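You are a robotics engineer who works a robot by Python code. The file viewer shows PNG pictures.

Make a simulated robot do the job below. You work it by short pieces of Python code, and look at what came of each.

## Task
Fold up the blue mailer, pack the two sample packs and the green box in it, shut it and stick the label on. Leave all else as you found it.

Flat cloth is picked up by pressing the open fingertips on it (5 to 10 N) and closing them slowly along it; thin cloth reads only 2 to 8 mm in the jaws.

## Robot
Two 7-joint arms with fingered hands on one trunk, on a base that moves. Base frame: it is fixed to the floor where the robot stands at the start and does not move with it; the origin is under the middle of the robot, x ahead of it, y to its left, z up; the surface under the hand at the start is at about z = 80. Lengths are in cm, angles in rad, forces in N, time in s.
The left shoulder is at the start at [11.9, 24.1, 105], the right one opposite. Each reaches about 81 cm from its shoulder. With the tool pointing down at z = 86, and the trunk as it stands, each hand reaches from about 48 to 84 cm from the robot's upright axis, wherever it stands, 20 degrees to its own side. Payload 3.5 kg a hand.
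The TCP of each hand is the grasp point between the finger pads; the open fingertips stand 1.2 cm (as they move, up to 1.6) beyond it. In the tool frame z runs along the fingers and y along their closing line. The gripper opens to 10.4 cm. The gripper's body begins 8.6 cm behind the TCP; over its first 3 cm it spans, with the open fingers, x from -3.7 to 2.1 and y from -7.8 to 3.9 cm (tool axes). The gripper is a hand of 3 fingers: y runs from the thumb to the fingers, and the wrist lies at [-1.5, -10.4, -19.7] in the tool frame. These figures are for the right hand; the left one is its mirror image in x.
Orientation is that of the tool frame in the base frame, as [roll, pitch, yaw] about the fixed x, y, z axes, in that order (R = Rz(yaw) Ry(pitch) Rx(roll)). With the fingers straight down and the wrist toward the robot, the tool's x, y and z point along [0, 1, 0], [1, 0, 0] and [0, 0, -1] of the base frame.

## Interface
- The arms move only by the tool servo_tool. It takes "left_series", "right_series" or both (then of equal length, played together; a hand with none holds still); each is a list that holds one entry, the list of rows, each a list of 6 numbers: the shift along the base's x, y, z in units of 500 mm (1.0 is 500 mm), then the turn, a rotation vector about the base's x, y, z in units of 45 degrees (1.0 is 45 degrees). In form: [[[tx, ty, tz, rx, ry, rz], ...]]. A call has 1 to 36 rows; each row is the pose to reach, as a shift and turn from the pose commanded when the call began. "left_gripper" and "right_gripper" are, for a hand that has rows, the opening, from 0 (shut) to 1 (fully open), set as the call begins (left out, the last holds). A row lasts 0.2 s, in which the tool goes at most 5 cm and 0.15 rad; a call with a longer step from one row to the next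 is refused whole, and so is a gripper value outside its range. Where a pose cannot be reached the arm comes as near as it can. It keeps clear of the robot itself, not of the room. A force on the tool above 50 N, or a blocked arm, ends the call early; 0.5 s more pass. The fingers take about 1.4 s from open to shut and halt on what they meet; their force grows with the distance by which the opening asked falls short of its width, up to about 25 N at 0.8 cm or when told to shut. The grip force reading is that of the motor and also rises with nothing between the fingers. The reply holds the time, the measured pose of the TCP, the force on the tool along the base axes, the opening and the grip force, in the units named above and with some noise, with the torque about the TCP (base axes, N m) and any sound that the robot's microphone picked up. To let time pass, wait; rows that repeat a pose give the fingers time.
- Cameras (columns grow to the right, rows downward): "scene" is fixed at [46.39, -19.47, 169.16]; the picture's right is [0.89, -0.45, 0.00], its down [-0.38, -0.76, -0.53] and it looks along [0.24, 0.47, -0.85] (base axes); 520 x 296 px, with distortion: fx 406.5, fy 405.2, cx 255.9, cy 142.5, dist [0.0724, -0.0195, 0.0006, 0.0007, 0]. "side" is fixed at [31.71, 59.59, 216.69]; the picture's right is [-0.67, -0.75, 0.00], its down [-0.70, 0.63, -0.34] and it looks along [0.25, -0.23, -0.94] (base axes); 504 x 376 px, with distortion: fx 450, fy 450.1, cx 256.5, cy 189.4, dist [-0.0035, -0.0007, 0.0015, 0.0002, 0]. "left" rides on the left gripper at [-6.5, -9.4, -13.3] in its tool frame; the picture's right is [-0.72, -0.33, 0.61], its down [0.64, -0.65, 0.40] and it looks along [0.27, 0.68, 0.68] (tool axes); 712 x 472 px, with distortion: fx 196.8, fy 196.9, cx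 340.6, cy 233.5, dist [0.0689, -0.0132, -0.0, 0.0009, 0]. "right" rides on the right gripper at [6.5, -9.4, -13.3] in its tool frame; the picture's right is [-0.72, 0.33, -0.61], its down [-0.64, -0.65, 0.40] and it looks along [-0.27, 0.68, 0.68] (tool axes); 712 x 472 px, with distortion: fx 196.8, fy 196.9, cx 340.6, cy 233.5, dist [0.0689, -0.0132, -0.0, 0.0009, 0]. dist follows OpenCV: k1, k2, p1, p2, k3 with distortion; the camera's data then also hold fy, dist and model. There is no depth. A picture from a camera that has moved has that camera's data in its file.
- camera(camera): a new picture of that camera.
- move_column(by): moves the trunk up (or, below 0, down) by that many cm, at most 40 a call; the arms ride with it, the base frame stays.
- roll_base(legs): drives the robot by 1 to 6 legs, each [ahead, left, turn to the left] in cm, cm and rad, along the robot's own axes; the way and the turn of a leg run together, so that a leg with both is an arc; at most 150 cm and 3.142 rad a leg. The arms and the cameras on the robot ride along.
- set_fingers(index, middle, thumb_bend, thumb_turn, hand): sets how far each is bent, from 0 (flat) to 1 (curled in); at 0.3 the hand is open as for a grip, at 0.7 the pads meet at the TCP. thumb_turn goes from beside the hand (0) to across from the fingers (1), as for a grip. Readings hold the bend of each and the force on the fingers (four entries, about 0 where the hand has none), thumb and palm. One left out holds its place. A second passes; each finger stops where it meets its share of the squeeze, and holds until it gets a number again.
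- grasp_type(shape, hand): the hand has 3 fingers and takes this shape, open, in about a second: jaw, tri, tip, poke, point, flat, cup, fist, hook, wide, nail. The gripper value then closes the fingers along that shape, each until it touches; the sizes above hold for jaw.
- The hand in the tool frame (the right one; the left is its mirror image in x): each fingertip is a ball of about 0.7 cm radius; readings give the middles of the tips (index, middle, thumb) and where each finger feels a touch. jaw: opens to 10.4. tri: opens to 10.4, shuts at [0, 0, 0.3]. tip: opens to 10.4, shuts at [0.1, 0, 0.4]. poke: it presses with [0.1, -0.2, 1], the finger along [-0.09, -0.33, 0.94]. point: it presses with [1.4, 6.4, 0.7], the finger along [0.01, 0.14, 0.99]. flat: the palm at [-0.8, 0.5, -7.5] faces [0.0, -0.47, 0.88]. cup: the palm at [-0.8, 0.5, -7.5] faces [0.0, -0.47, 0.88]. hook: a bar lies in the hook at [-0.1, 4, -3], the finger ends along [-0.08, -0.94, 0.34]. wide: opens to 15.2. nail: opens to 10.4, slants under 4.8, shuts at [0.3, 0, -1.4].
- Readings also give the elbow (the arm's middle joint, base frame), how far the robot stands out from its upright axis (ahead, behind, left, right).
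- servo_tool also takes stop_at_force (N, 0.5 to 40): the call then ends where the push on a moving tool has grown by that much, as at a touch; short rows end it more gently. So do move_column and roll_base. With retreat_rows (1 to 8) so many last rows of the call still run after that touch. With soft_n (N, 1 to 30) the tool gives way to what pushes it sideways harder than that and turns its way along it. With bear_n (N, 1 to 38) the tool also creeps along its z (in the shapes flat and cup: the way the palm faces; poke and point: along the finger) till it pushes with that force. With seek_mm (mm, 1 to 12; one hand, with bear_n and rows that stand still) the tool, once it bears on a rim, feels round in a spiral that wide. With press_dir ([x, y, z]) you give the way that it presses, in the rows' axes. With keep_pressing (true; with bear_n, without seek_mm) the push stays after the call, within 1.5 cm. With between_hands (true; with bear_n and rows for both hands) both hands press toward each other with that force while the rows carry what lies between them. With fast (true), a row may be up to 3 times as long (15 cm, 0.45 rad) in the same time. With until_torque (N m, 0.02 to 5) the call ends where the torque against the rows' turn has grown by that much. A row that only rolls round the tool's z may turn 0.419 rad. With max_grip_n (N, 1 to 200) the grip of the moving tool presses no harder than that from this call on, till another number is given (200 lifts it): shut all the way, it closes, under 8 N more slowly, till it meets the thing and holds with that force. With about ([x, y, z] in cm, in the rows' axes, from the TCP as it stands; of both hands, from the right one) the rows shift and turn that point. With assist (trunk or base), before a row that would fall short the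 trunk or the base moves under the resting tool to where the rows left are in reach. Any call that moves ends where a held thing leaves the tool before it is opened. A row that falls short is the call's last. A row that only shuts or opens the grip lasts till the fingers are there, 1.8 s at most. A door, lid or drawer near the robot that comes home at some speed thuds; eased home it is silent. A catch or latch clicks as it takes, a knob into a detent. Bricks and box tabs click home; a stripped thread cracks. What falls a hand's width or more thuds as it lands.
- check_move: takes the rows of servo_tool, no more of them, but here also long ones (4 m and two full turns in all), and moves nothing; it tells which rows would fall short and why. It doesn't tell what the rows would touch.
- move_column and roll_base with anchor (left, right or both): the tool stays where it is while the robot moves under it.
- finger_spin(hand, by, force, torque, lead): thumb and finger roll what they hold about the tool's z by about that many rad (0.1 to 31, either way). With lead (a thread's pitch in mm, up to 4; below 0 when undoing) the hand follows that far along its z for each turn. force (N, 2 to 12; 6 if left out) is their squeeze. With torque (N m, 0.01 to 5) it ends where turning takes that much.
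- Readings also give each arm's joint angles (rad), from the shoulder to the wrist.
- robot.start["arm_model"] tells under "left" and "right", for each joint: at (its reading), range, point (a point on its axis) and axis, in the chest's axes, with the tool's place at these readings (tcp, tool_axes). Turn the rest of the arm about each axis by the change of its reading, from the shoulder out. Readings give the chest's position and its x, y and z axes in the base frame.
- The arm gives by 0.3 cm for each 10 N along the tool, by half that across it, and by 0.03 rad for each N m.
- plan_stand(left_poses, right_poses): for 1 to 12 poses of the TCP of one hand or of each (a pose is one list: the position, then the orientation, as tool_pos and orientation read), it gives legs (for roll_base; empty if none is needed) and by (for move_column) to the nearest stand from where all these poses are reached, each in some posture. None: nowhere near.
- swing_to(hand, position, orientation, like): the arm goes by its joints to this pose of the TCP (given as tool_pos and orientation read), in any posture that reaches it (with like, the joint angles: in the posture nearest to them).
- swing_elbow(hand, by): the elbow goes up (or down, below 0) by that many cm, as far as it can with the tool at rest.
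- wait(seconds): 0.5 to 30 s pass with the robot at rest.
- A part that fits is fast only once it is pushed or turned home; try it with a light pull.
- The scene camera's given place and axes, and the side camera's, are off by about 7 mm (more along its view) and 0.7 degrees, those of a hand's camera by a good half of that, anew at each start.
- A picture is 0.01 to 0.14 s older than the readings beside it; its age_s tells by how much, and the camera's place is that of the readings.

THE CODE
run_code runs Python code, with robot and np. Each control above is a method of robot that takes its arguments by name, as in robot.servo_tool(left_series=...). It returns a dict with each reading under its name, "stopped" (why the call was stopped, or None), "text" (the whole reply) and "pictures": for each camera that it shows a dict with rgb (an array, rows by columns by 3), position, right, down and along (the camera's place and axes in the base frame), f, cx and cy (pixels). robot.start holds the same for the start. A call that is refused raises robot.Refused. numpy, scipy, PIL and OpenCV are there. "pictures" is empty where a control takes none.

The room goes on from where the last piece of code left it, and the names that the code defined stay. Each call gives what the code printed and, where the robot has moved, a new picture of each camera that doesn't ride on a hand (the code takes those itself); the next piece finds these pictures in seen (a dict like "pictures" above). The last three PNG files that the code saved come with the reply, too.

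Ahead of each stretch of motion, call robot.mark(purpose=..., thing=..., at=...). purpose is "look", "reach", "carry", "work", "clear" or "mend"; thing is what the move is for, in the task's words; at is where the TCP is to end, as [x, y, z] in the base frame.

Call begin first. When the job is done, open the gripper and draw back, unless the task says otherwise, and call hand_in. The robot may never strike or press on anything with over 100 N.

Request:
begin()

```text
The code runs in /workdir/runs/start0.
clock: 0.0
left_tool_pos: [33.46, 48.68, 96.51]
left_orientation: [-3.14, 0.0, 1.57]
left_contact_force: [1.0, 0.0, 0.5]
left_wrist_torque: [-0.01, 0.01, 0.02]
left_opening: 10.37
left_gripper_force: 0.0
left_shape: jaw
left_bend: [0.3, 0.3, 0.3, 0.97]
left_finger forces: [0.0, 0.1, 0.0, 0.0, 0.0, 0.0]
left_fingertips: [[-0.53, 5.79, 0.32], [1.13, 5.85, 0.4], [-0.06, -5.88, 0.2]]
left_joint angles: [-0.126, 1.042, 1.351, 2.241, 1.513, -1.911, 0.161]
left_elbow: [7.48, 51.49, 93.04]
right_tool_pos: [40.83, 3.43, 102.27]
right_orientation: [3.141, 0.001, 1.57]
right_contact_force: [0.1, -0.1, -0.4]
right_wrist_torque: [0.04, -0.04, -0.01]
right_opening: 10.35
right_gripper_force: 0.1
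right_shape: jaw
right_bend: [0.3, 0.3, 0.3, 0.97]
right_finger forces: [0.0, 0.0, 0.0, 0.0, 0.0, 0.0]
right_fingertips: [[0.62, 5.81, 0.4], [-1.09, 5.94, 0.38], [-0.01, -5.84, 0.23]]
right_joint angles: [2.169, 0.066, -1.21, 2.005, -1.747, 2.004, -1.302]
right_elbow: [40.46, -23.4, 115.43]
trunk travel left (down, up): [-15.0, 60.4]
robot x, y, heading: [-0.0, -0.11, -0.003]
stands out: [48.4, 24.0, 57.8, 30.5]
chest position: [10.11, 0.05, 105.65]
chest axes: [[0.9606, 0.0, -0.2779], [0.0, 1.0, 0.0], [0.2779, 0.0, 0.9606]]
at 0 s; pictures: scene, side
```

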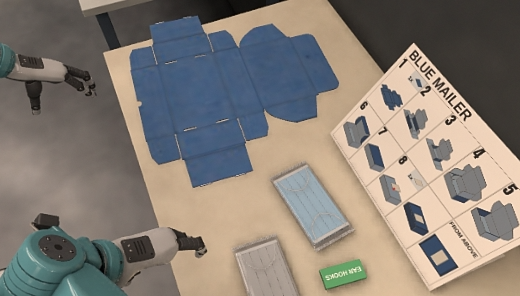

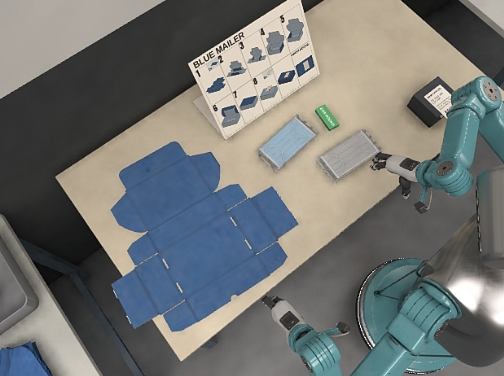

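```python
from PIL import Image
import cv2, json
print({k:(v if k not in('pictures',) else list(v)) for k,v in robot.start.items()})
P=robot.start['pictures']
def save(a,n,s=1,box=None):
    im=Image.fromarray(a)
    if box: im=im.crop(box)
    im=im.resize((int(im.width*s),int(im.height*s)),Image.LANCZOS); im.save(n)
save(P['scene']['rgb'],'a.png',3)
save(P['side']['rgb'],'b.png',3)
r=robot.camera(camera='right'); l=robot.camera(camera='left')
print({k:v for k,v in r['pictures']['right'].items() if k!='rgb'})
save(np.vstack([r['pictures']['right']['rgb'],l['pictures']['left']['rgb']]),'c.png',1.6)
```

```text
{'stopped': None, 'text': 'clock: 0.0\nleft_tool_pos: [33.46, 48.68, 96.51]\nleft_orientation: [-3.14, 0.0, 1.57]\nleft_contact_force: [1.0, 0.0, 0.5]\nleft_wrist_torque: [-0.01, 0.01, 0.02]\nleft_opening: 10.37\nleft_gripper_force: 0.0\nleft_shape: jaw\nleft_bend: [0.3, 0.3, 0.3, 0.97]\nleft_finger forces: [0.0, 0.1, 0.0, 0.0, 0.0, 0.0]\nleft_fingertips: [[-0.53, 5.79, 0.32], [1.13, 5.85, 0.4], [-0.06, -5.88, 0.2]]\nleft_joint angles: [-0.126, 1.042, 1.351, 2.241, 1.513, -1.911, 0.161]\nleft_elbow: [7.48, 51.49, 93.04]\nright_tool_pos: [40.83, 3.43, 102.27]\nright_orientation: [3.141, 0.001, 1.57]\nright_contact_force: [0.1, -0.1, -0.4]\nright_wrist_torque: [0.04, -0.04, -0.01]\nright_opening: 10.35\nright_gripper_force: 0.1\nright_shape: jaw\nright_bend: [0.3, 0.3, 0.3, 0.97]\nright_finger forces: [0.0, 0.0, 0.0, 0.0, 0.0, 0.0]\nright_fingertips: [[0.62, 5.81, 0.4], [-1.09, 5.94, 0.38], [-0.01, -5.84, 0.23]]\nright_joint angles: [2.169, 0.066, -1.21, 2.005, -1.747, 2.004, -1.302]\nright_elbow: [40.46, -23.4, 115.43]\ntrunk travel left (down, up): [-15.0, 60.4]\nrobot x, y, heading: [-0.0, -0.11, -0.003]\nstands out: [48.4, 24.0, 57.8, 30.5]\nchest position: [10.11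, 0.05, 105.65]\nchest axes: [[0.9606, 0.0, -0.2779], [0.0, 1.0, 0.0], [0.2779, 0.0, 0.9606]]', 'clock': 0.0, 'left_tool_pos': [33.46, 48.68, 96.51], 'left_orientation': [-3.14, 0.0, 1.57], 'left_contact_force': [1.0, 0.0, 0.5], 'left_wrist_torque': [-0.01, 0.01, 0.02], 'left_opening': 10.37, 'left_gripper_force': 0.0, 'left_shape': 'jaw', 'left_bend': [0.3, 0.3, 0.3, 0.97], 'left_finger forces': [0.0, 0.1, 0.0, 0.0, 0.0, 0.0], 'left_fingertips': [[-0.53, 5.79, 0.32], [1.13, 5.85, 0.4], [-0.06, -5.88, 0.2]], 'left_joint angles': [-0.126, 1.042, 1.351, 2.241, 1.513, -1.911, 0.161], 'left_elbow': [7.48, 51.49, 93.04], 'right_tool_pos': [40.83, 3.43, 102.27], 'right_orientation': [3.141, 0.001, 1.57], 'right_contact_force': [0.1, -0.1, -0.4], 'right_wrist_torque': [0.04, -0.04, -0.01], 'right_opening': 10.35, 'right_gripper_force': 0.1, 'right_shape': 'jaw', 'right_bend': [0.3, 0.3, 0.3, 0.97], 'right_finger forces': [0.0, 0.0, 0.0, 0.0, 0.0, 0.0], 'right_fingertips': [[0.62, 5.81, 0.4], [-1.09, 5.94, 0.38], [-0.01, -5.84, 0.23]], 'right_joint angles': [2.169, 0.066, -1.21, 2.005, -1.747, 2.004, -1.302], 'right_elbow': [40.46, -23.4, 115.43], 'trunk travel left (down, up)': [-15.0, 60.4], 'robot x, y, heading': [-0.0, -0.11, -0.003], 'stands out': [48.4, 24.0, 57.8, 30.5], 'chest position': [10.11, 0.05, 105.65], 'chest axes': [[0.9606, 0.0, -0.2779], [0.0, 1.0, 0.0], [0.2779, 0.0, 0.9606]], 'pictures': ['scene', 'right', 'left', 'side'], 'arm_model': {'left': {'at': [-0.12566, 1.04161, 1.35071, 2.24188, 1.5139, -1.91061, 0.16127], 'range': [[-1.15192, 2.96706], [-0.40143, 2.56563], [-2.56563, 2.56563], [0.03491, 2.51327], [-2.86234, 2.86234], [-2.00713, 2.00713], [-3.00197, 3.00197]], 'point': [[2.0, 17.35, 0.0], [2.0, 24.05, 0.0], [1.43, 31.86, -4.53], [1.02, 51.5, -12.78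], [4.05, 52.98, -4.05], [9.57, 50.12, 13.83], [13.97, 50.12, 10.53]], 'axis': [[0.0, -1.0, 0.0], [0.9921, 0.0, -0.1253], [0.0633, -0.8632, 0.5009], [0.9446, -0.1102, -0.3092], [-0.2916, 0.1509, -0.9446], [-0.0967, -0.9871, -0.1278], [-0.8, 0.0007, 0.6001]], 'slides': [False, False, False, False, False, False, False], 'tcp': [25.08, 48.6, -2.22], 'tool_axes': [[0.0004, 1.0, -0.0006], [0.9607, -0.0002, 0.2778], [0.2778, -0.0007, -0.9607]]}, 'right': {'at': [2.16962, 0.0665, -1.21021, 2.00521, -1.7476, 2.00416, -1.30167], 'range': [[-1.15192, 2.96706], [-0.40143, 2.56563], [-2.56563, 2.56563], [0.03491, 2.51327], [-2.86234, 2.86234], [-2.00713, 2.00713], [-3.00197, 3.00197]], 'point': [[2.0, -17.35, 0.0], [2.0, -24.05, 0.0], [9.46, -24.65, 5.09], [26.43, -23.37, 17.9], [24.12, -14.62, 20.29], [15.02, 1.94, 21.42], [19.42, 1.94, 18.12]], 'axis': [[0.0, -1.0, 0.0], [0.5637, 0.0, -0.826], [0.8242, -0.0665, 0.5625], [-0.5468, -0.3521, 0.7596], [-0.4807, 0.8749, 0.0594], [-0.5786, -0.2655, -0.7712], [0.7998, 0.0002, -0.6002]], 'slides': [False, False, False, False, False, False, False], 'tcp': [30.53, 3.45, 5.37], 'tool_axes': [[0.0001, 1.0, 0.0005], [0.9607, -0.0002, 0.2776], [0.2776, 0.0004, -0.9607]]}}}
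{'position': array([ 31.43,   9.94, 115.54]), 'right': array([ 0.3267, -0.7187,  0.6138]), 'down': array([-0.6535, -0.6409, -0.4026]), 'along': array([ 0.6828, -0.2695, -0.679 ]), 'f': 196.8, 'cx': 340.6, 'cy': 233.5, 'fy': 196.9, 'dist': array([ 0.0689, -0.0132, -0.    ,  0.0009,  0.    ]), 'model': 'radial', 'age_s': 0.017}
at 0 s; pictures: a.png, b.png, c.png
```

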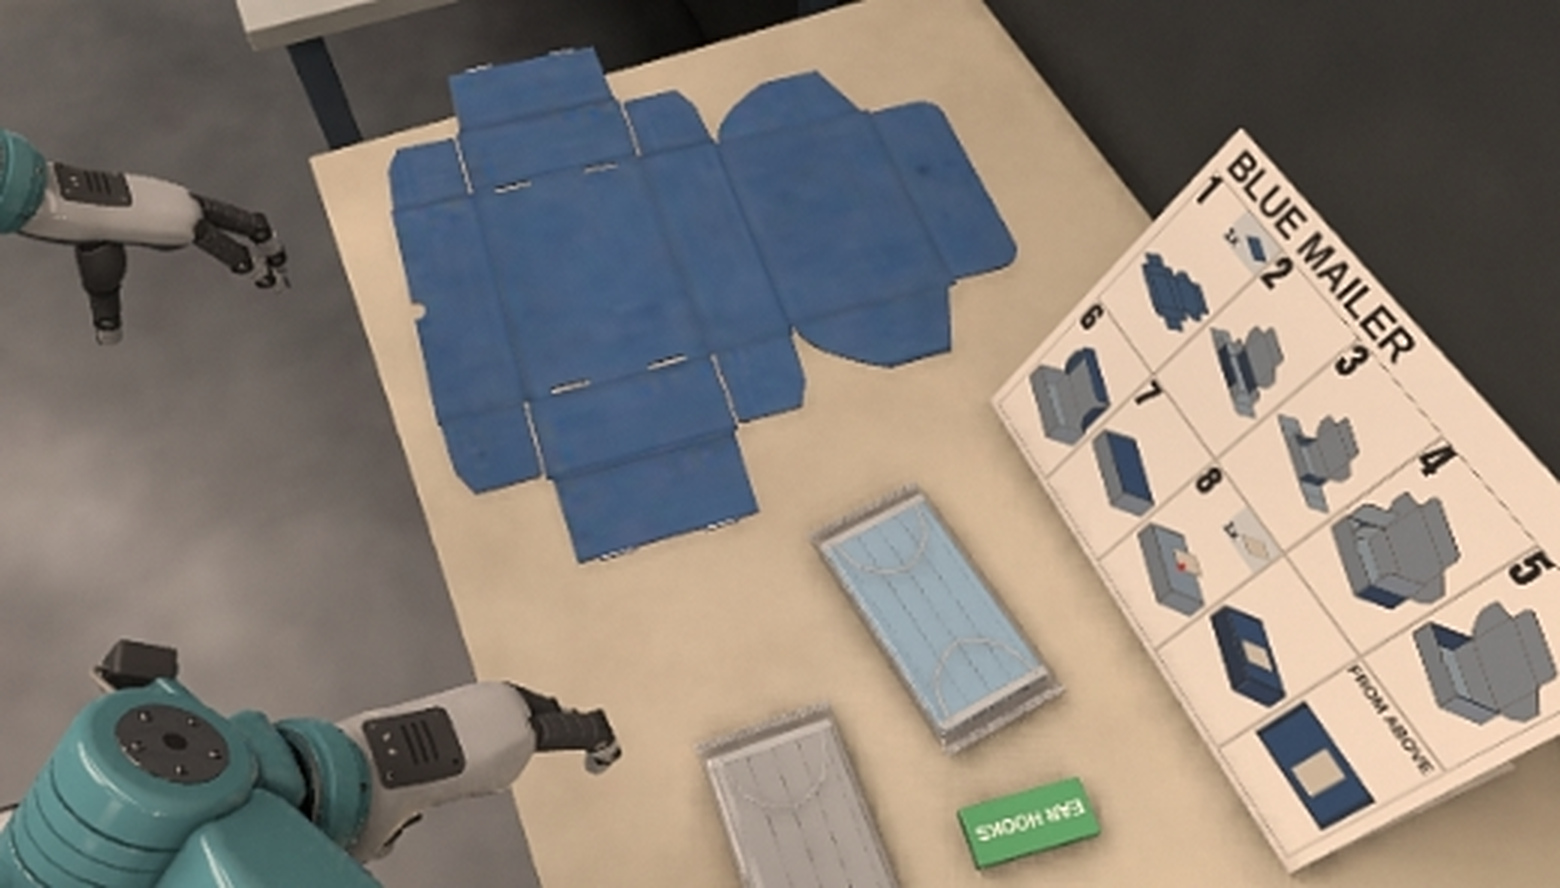

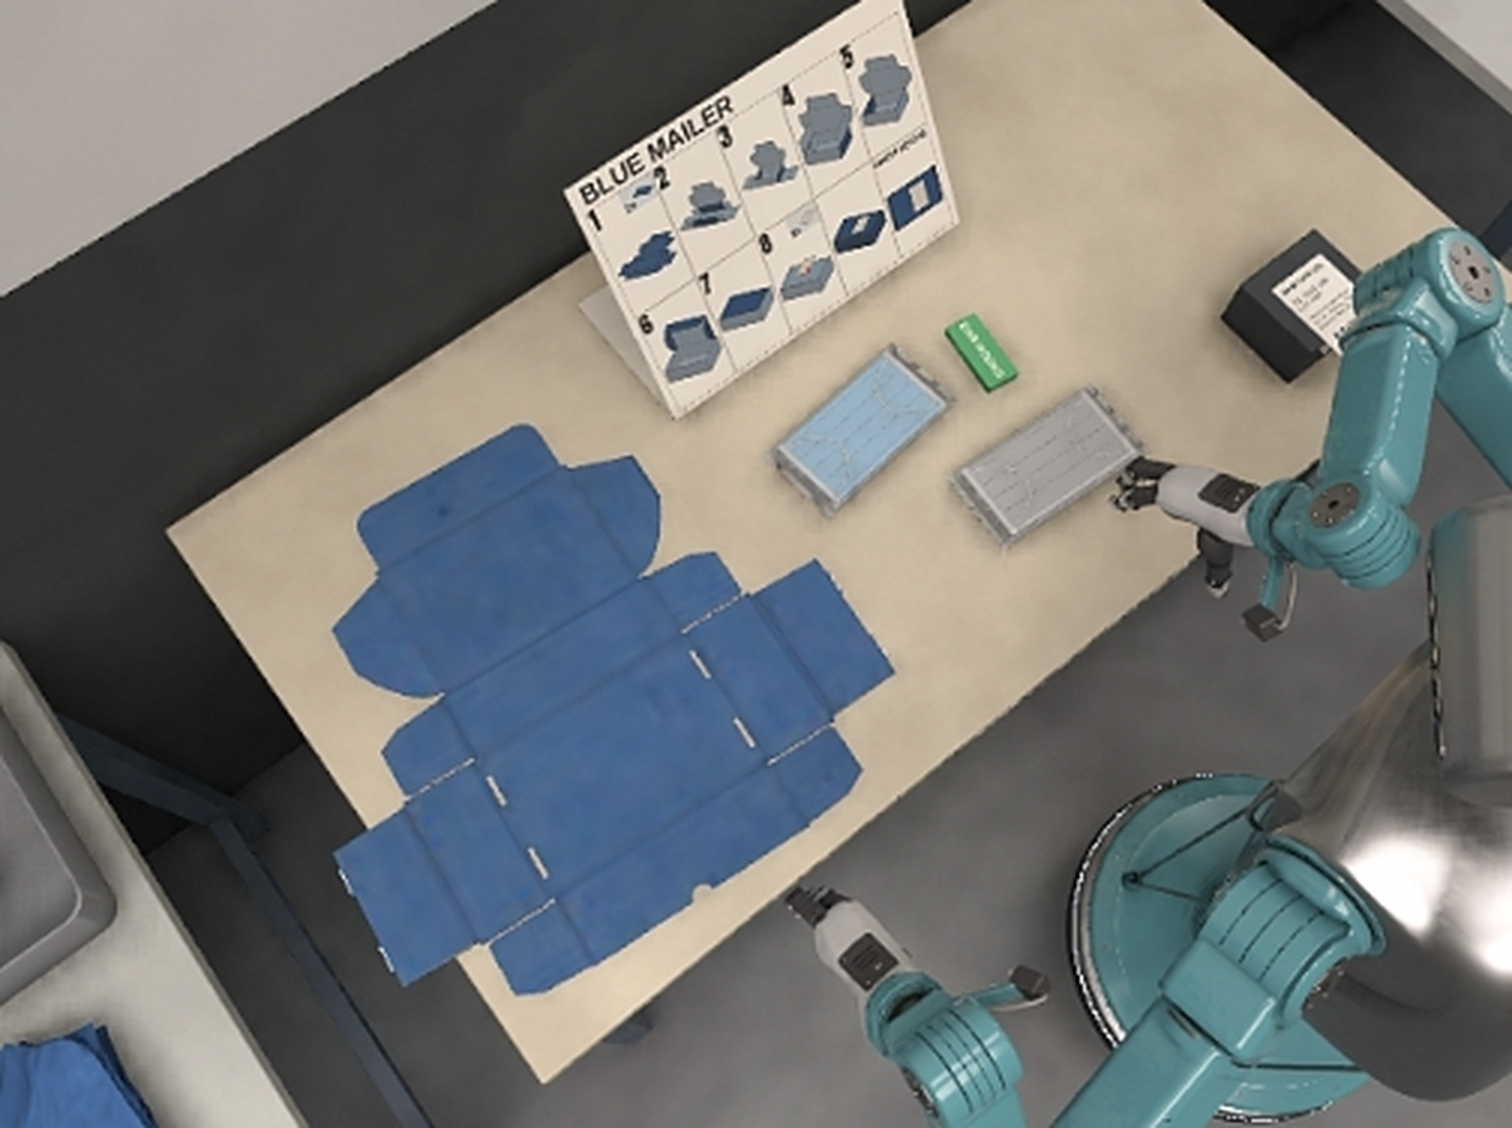

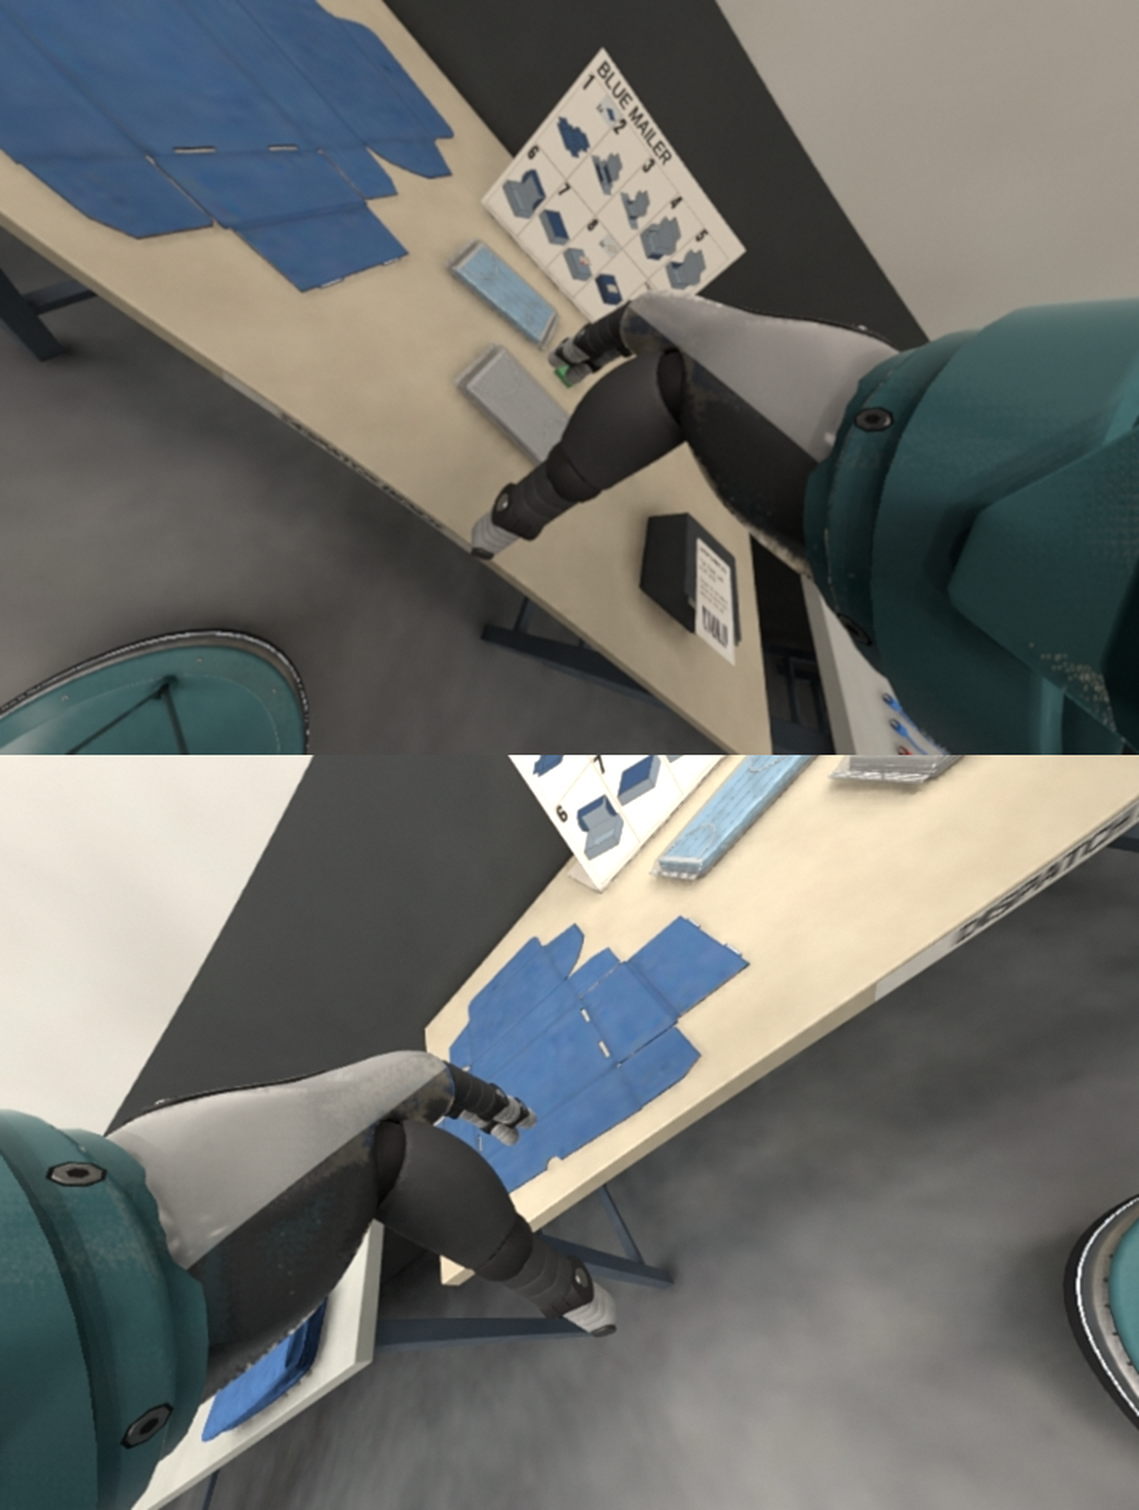

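```python
from scipy.spatial.transform import Rotation as Rot
np.set_printoptions(precision=2,suppress=True,linewidth=160)
def grab(c,n=4):
    ps=[robot.camera(camera=c)['pictures'][c] for i in range(n)]
    p=dict(ps[-1]); p['rgb']=np.mean([q['rgb'].astype(float) for q in ps],0).round().astype(np.uint8); return p
def KD(p):
    return np.array([[p['f'],0,p['cx']],[0,p.get('fy',p['f']),p['cy']],[0,0,1.]]),np.array(p['dist'],float)
def RM(p):
    M=np.array([p['right'],p['down'],p['along']],float); u,s,vt=np.linalg.svd(M); return u@vt
def proj(p,X):
    X=np.atleast_2d(np.array(X,float)); c=(X-np.array(p['position']))@RM(p).T
    K,D=KD(p); x=c[:,0]/c[:,2]; y=c[:,1]/c[:,2]; r2=x*x+y*y
    rad=1+D[0]*r2+D[1]*r2*r2
    xd=x*rad+2*D[2]*x*y+D[3]*(r2+2*x*x); yd=y*rad+D[2]*(r2+2*y*y)+2*D[3]*x*y
    o=np.stack([K[0,0]*xd+K[0,2],K[1,1]*yd+K[1,2]],1); o[(c[:,2]<=0)|(r2>5.2)]=-1e4; return o
def ray(p,uv):
    K,D=KD(p); n=cv2.undistortPointsIter(np.array(uv,float).reshape(-1,1,2),K,D,None,None,(3,60,1e-9)).reshape(-1,2)
    d=np.c_[n,np.ones(len(n))]@RM(p); return d/np.linalg.norm(d,axis=1)[:,None]
def onz(p,uv,z=80):
    d=ray(p,uv); o=np.array(p['position']); return o+d*((z-o[2])/d[:,2])[:,None]
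def tri(*obs):
    A=np.zeros((3,3));b=np.zeros(3);L=[]
    for p,uv in obs:
        d=ray(p,uv)[0];o=np.array(p['position']);M=np.eye(3)-np.outer(d,d);A+=M;b+=M@o;L.append((M,o))
    X=np.linalg.solve(A,b); return X,[round(np.linalg.norm(M@(X-o)),2) for M,o in L]
def ortho(p,x0,x1,y0,y1,z=80,s=12,grid=5):
    # picture: up = +x, left = +y
    xs=x1-(np.arange(int((x1-x0)*s))+.5)/s; ys=y1-(np.arange(int((y1-y0)*s))+.5)/s
    Xg,Yg=np.meshgrid(xs,ys,indexing='ij')
    uv=proj(p,np.c_[Xg.ravel(),Yg.ravel(),np.full(Xg.size,z)]).astype(np.float32)
    im=cv2.remap(p['rgb'],uv[:,0].reshape(Xg.shape),uv[:,1].reshape(Xg.shape),cv2.INTER_CUBIC)
    if grid:
        ov=im.copy()
        for x in np.arange(np.ceil(x0/grid)*grid,x1,grid):
            r=int((x1-x)*s); cv2.line(ov,(0,r),(im.shape[1],r),(255,255,0),1)
        for y in np.arange(np.ceil(y0/grid)*grid,y1,grid):
            c=int((y1-y)*s); cv2.line(ov,(c,0),(c,im.shape[0]),(255,255,0),1)
        im=cv2.addWeighted(im,.75,ov,.25,0)
        for x in np.arange(np.ceil(x0/grid)*grid,x1,grid):
            cv2.putText(im,'%g'%x,(2,int((x1-x)*s)-2),0,.45,(255,0,0),1)
        for y in np.arange(np.ceil(y0/grid)*grid,y1,grid):
            cv2.putText(im,'%g'%y,(int((y1-y)*s)+2,12),0,.45,(255,0,0),1)
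    return im
S0=grab('scene',8);D0=grab('side',8);R0=grab('right',6);L0=grab('left',6)
print({k:v for k,v in S0.items() if k!='rgb'},{k:v for k,v in D0.items() if k!='rgb'})
print(robot.camera(camera='side')['text'])
Image.fromarray(ortho(D0,25,115,-45,95,s=11)).save('a.png')
Image.fromarray(ortho(S0,25,115,-45,95,s=11)).save('b.png')
src=np.float32([[1242,129],[1700,655],[1292,873],[992,402]])/3
print(tri((S0,[1242/3,129/3]),(D0,[564/3,191/3])),tri((S0,[992/3,402/3]),(D0,[676/3,418/3])),tri((S0,[1292/3,873/3]),(D0,[958/3,224/3])))
print(tri((S0,[310/3,158/3]),(D0,[544/3,1083/3])))
H=cv2.getPerspectiveTransform(src,np.float32([[0,0],[1500,0],[1500,1000],[0,1000]]))
Image.fromarray(cv2.warpPerspective(S0['rgb'],H,(1500,1000),flags=cv2.INTER_LANCZOS4)).save('c.png')
```

```text
{'position': array([ 46.39, -19.47, 169.16]), 'right': array([ 0.89, -0.45,  0.  ]), 'down': array([-0.38, -0.76, -0.53]), 'along': array([ 0.24,  0.47, -0.85]), 'f': 406.5, 'cx': 255.9, 'cy': 142.5, 'fy': 405.2, 'dist': array([ 0.07, -0.02,  0.  ,  0.  ,  0.  ]), 'model': 'radial', 'age_s': 0.124} {'position': array([ 31.71,  59.59, 216.69]), 'right': array([-0.67, -0.75,  0.  ]), 'down': array([-0.7 ,  0.63, -0.34]), 'along': array([ 0.25, -0.23, -0.94]), 'f': 450.0, 'cx': 256.5, 'cy': 189.4, 'fy': 450.1, 'dist': array([-0., -0.,  0.,  0.,  0.]), 'model': 'radial', 'age_s': 0.07}
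taken
(array([103.61,  22.2 , 107.15]), [np.float64(0.58), np.float64(0.58)]) (array([88.67, 23.07, 81.55]), [np.float64(0.58), np.float64(0.58)]) (array([ 86.15, -18.33,  81.06]), [np.float64(0.69), np.float64(0.69)])
(array([44.56, 77.12, 81.35]), [np.float64(0.67), np.float64(0.67)])
at 0 s; pictures: a.png, b.png, c.png
```

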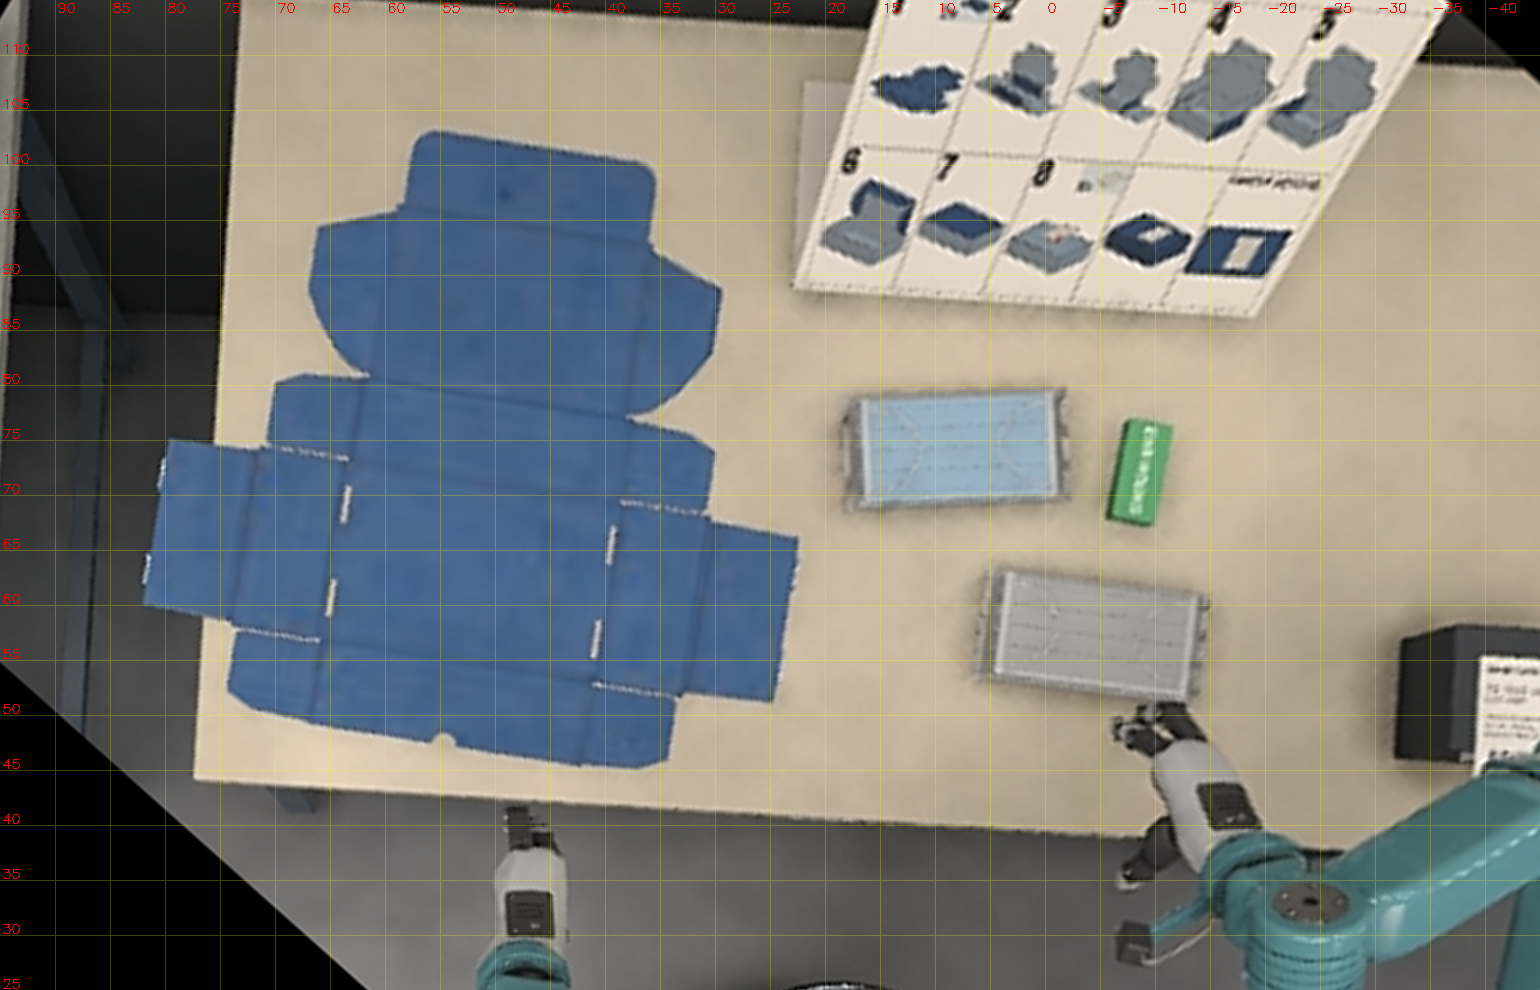

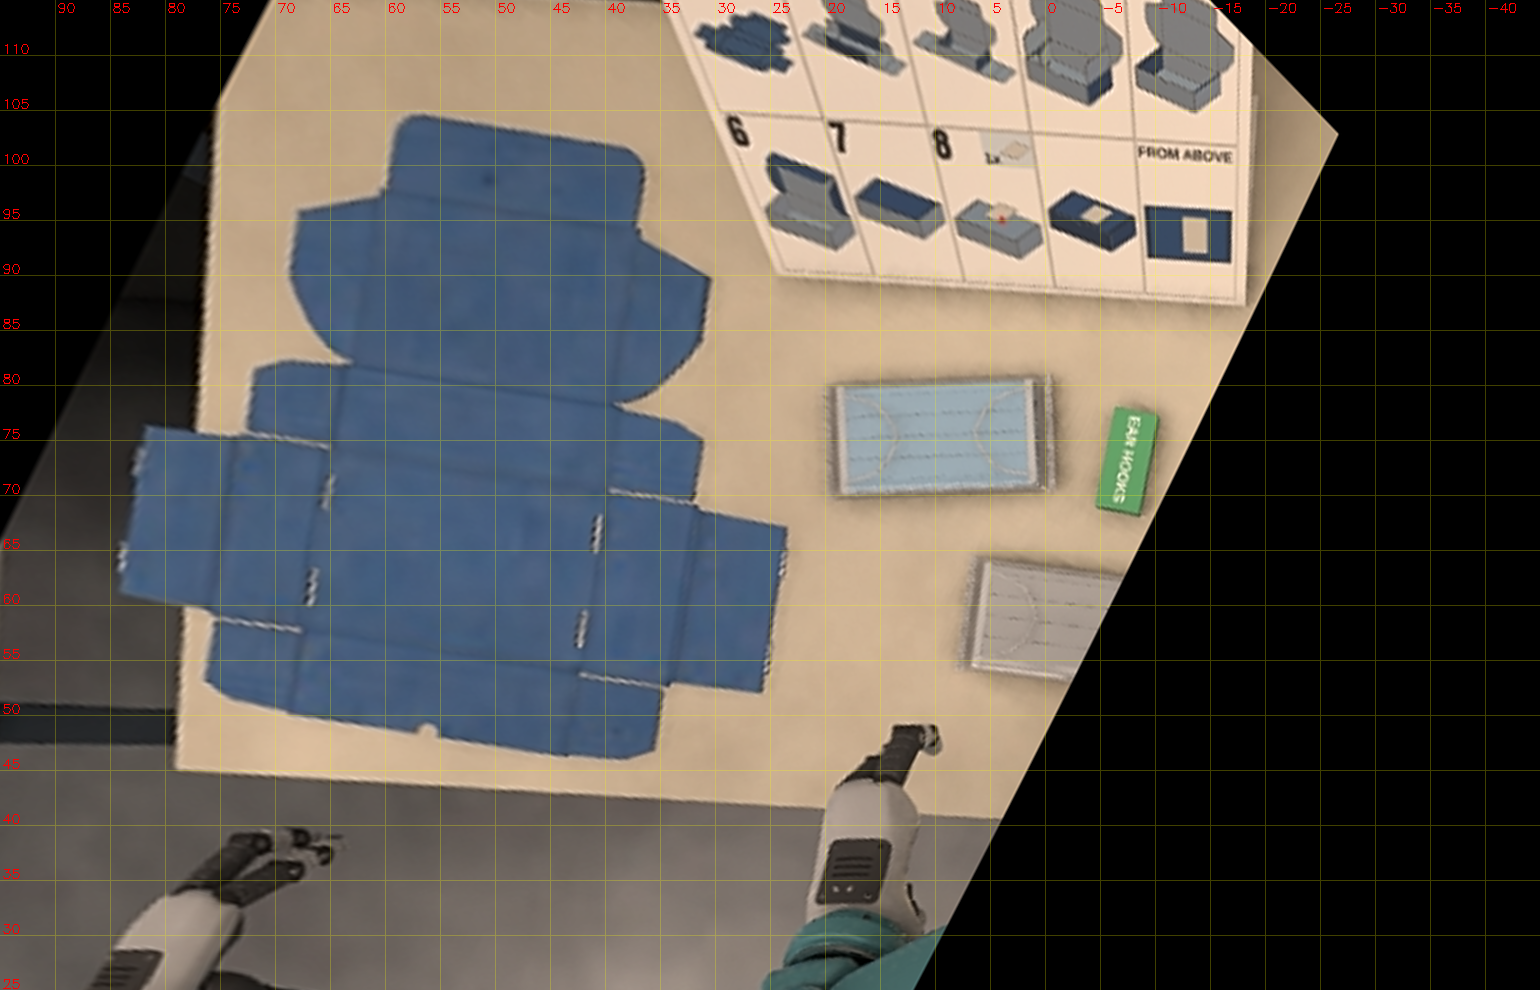

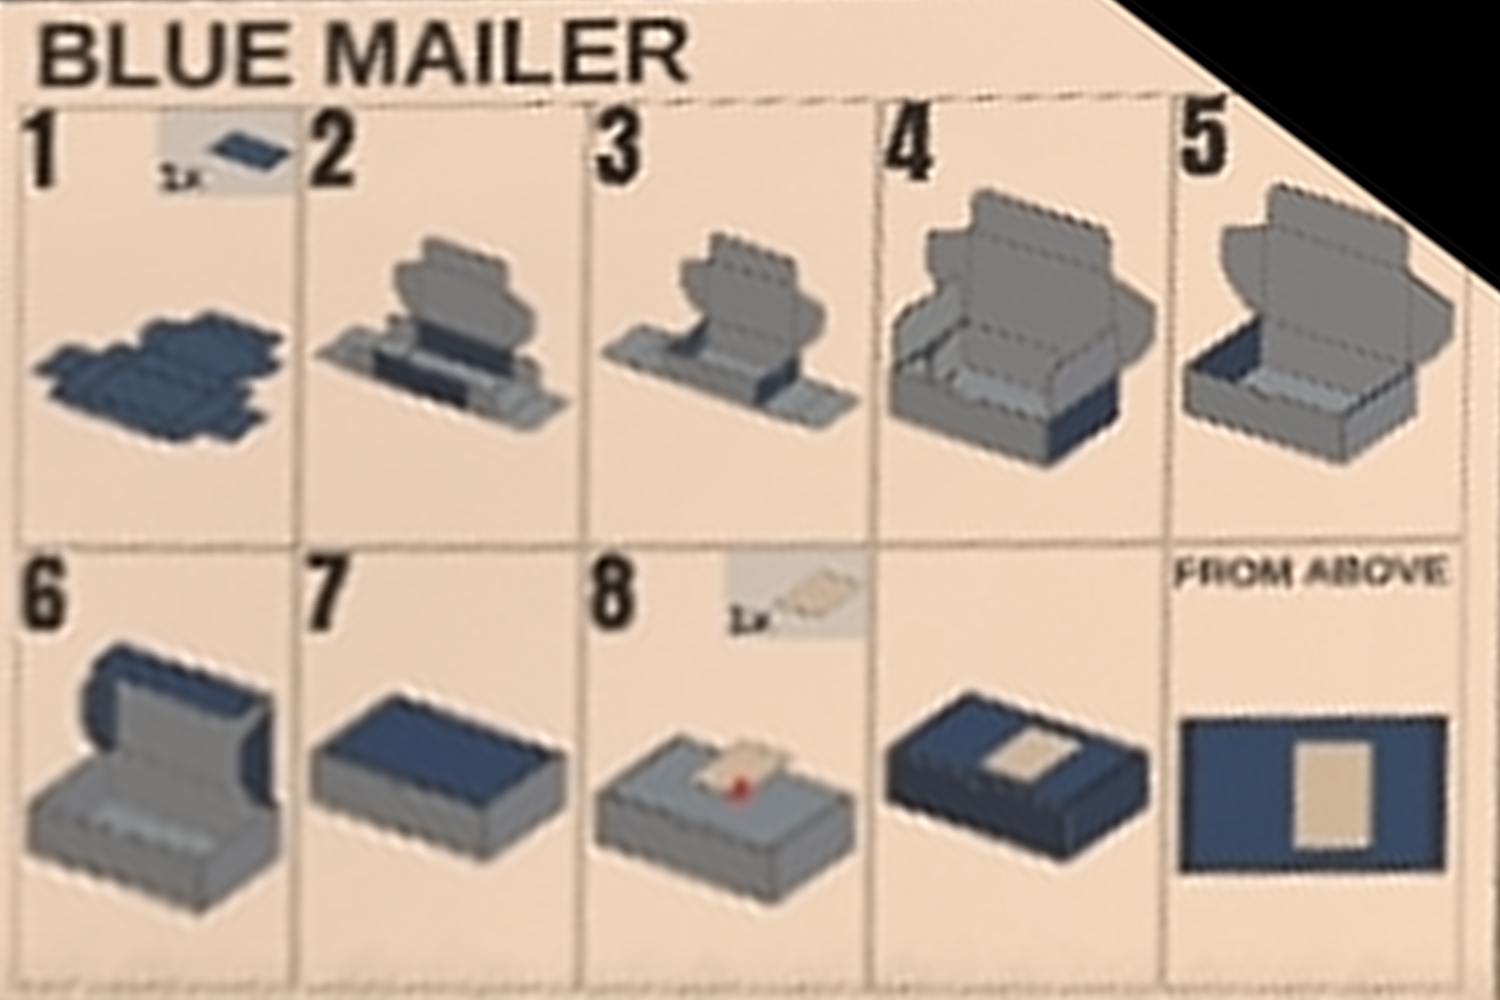

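```python
def crop(p,box,s):
    a=p['rgb'] if isinstance(p,dict) else p
    im=Image.fromarray(a).crop(box); return np.array(im.resize((int(im.width*s),int(im.height*s)),Image.BICUBIC))
Image.fromarray(np.vstack([np.hstack([crop(R0,(280,170,460,360),4),crop(L0,(230,180,410,370),4)]),np.hstack([crop(S0,(0,30,120,130),6),crop(S0,(100,196,220,296),6)])])).save('a.png')
Image.fromarray(np.hstack([ortho(R0,40,108,15,85,s=11),ortho(L0,40,108,15,85,s=11)])).save('b.png')
save(R0['rgb'],'c.png',5,(0,0,310,200))
```

```text
at 0 s; pictures: a.png, b.png, c.png
```

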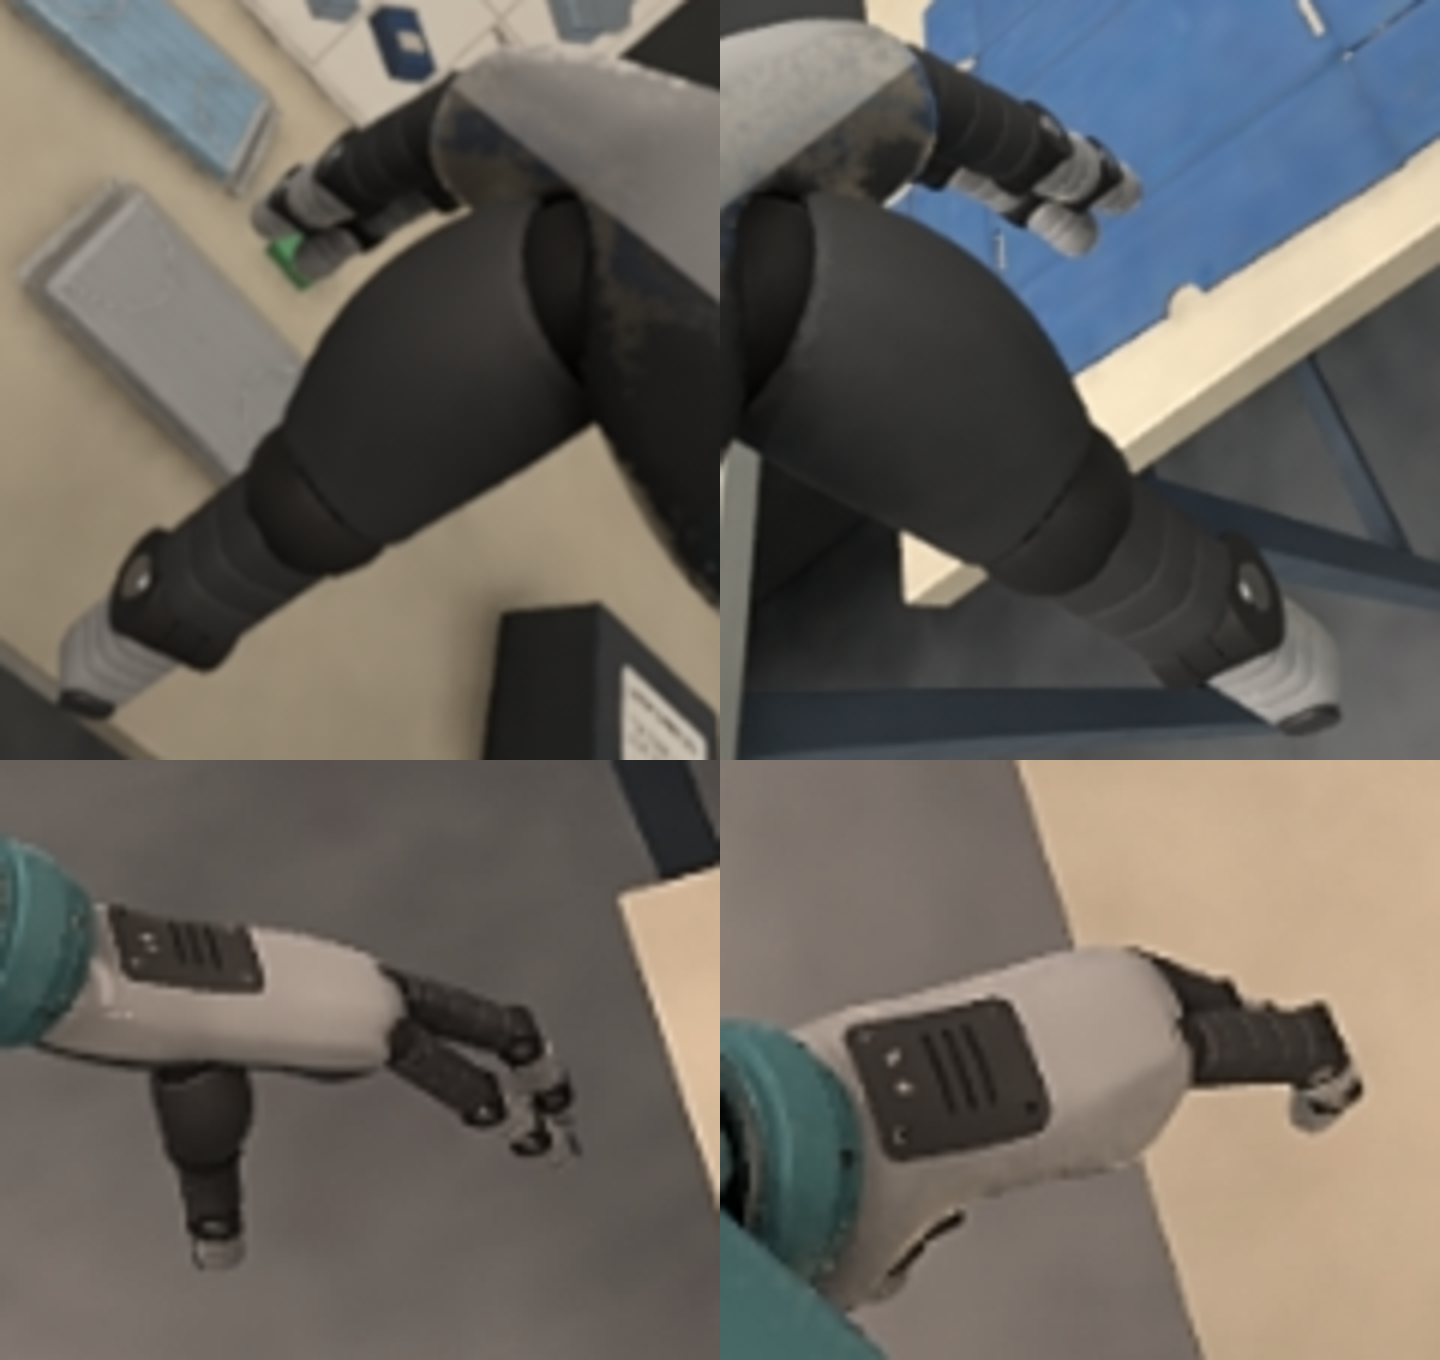

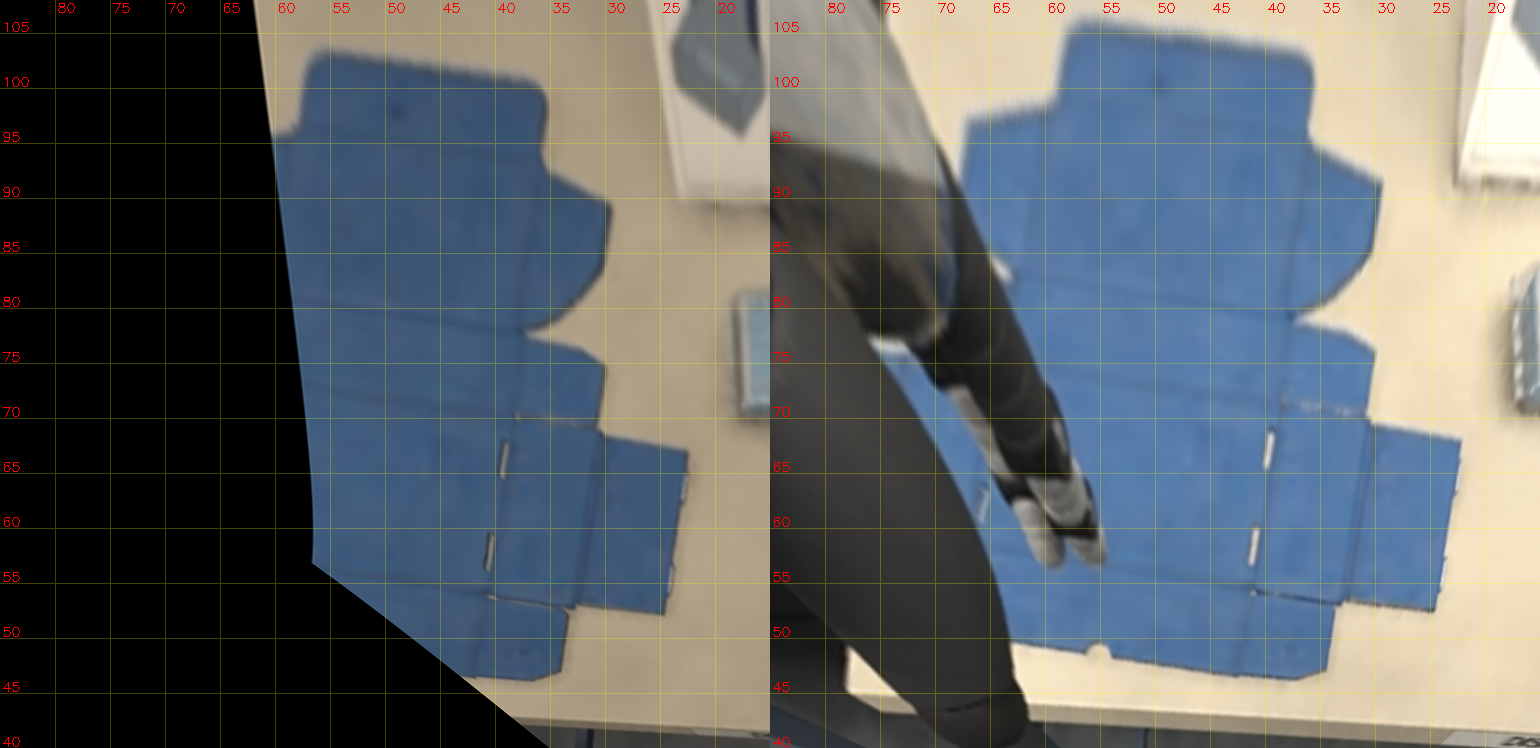

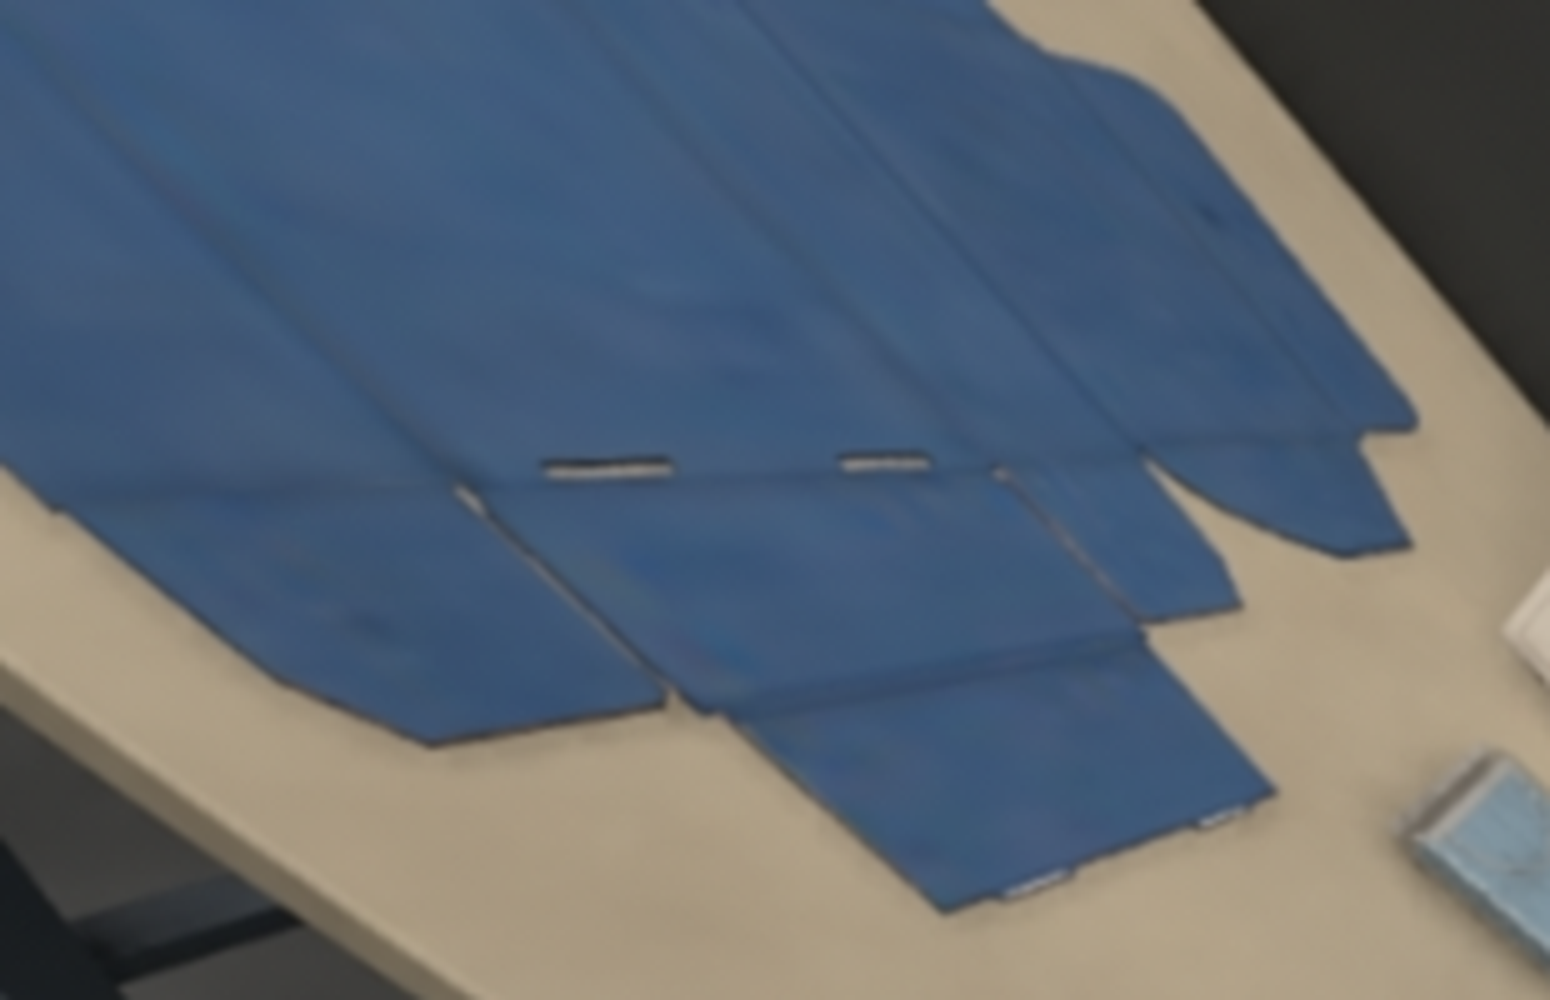

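```python
from scipy.optimize import least_squares
def plane_view(p,O,eu,ev,u0,u1,v0,v1,s=20,grid=2):
    us=u1-(np.arange(int((u1-u0)*s))+.5)/s; vs=v1-(np.arange(int((v1-v0)*s))+.5)/s
    U,V=np.meshgrid(us,vs,indexing='ij')
    X=np.array(O)+U.ravel()[:,None]*np.array(eu)+V.ravel()[:,None]*np.array(ev)
    uv=proj(p,X).astype(np.float32)
    im=cv2.remap(p['rgb'],uv[:,0].reshape(U.shape),uv[:,1].reshape(U.shape),cv2.INTER_CUBIC)
    if grid:
        for u in np.arange(np.ceil(u0/grid)*grid,u1,grid):
            r=int((u1-u)*s); cv2.putText(im,'%g'%u,(2,r+4),0,.4,(255,0,0),1)
            for v in np.arange(np.ceil(v0/grid)*grid,v1,grid):
                cv2.circle(im,(int((v1-v)*s),r),1,(255,255,0),-1)
        for v in np.arange(np.ceil(v0/grid)*grid,v1,grid):
            cv2.putText(im,'%g'%v,(int((v1-v)*s)-8,12),0,.4,(255,0,0),1)
    return im
th=np.radians(-8.3)
eu=np.array([np.cos(th),np.sin(th),0]);ev=np.array([-np.sin(th),np.cos(th),0])
Image.fromarray(plane_view(D0,[63.0,52.3,80],eu,ev,-18,42,-31,31,s=22)).save('a.png')
```

```text
at 0 s; pictures: a.png
```

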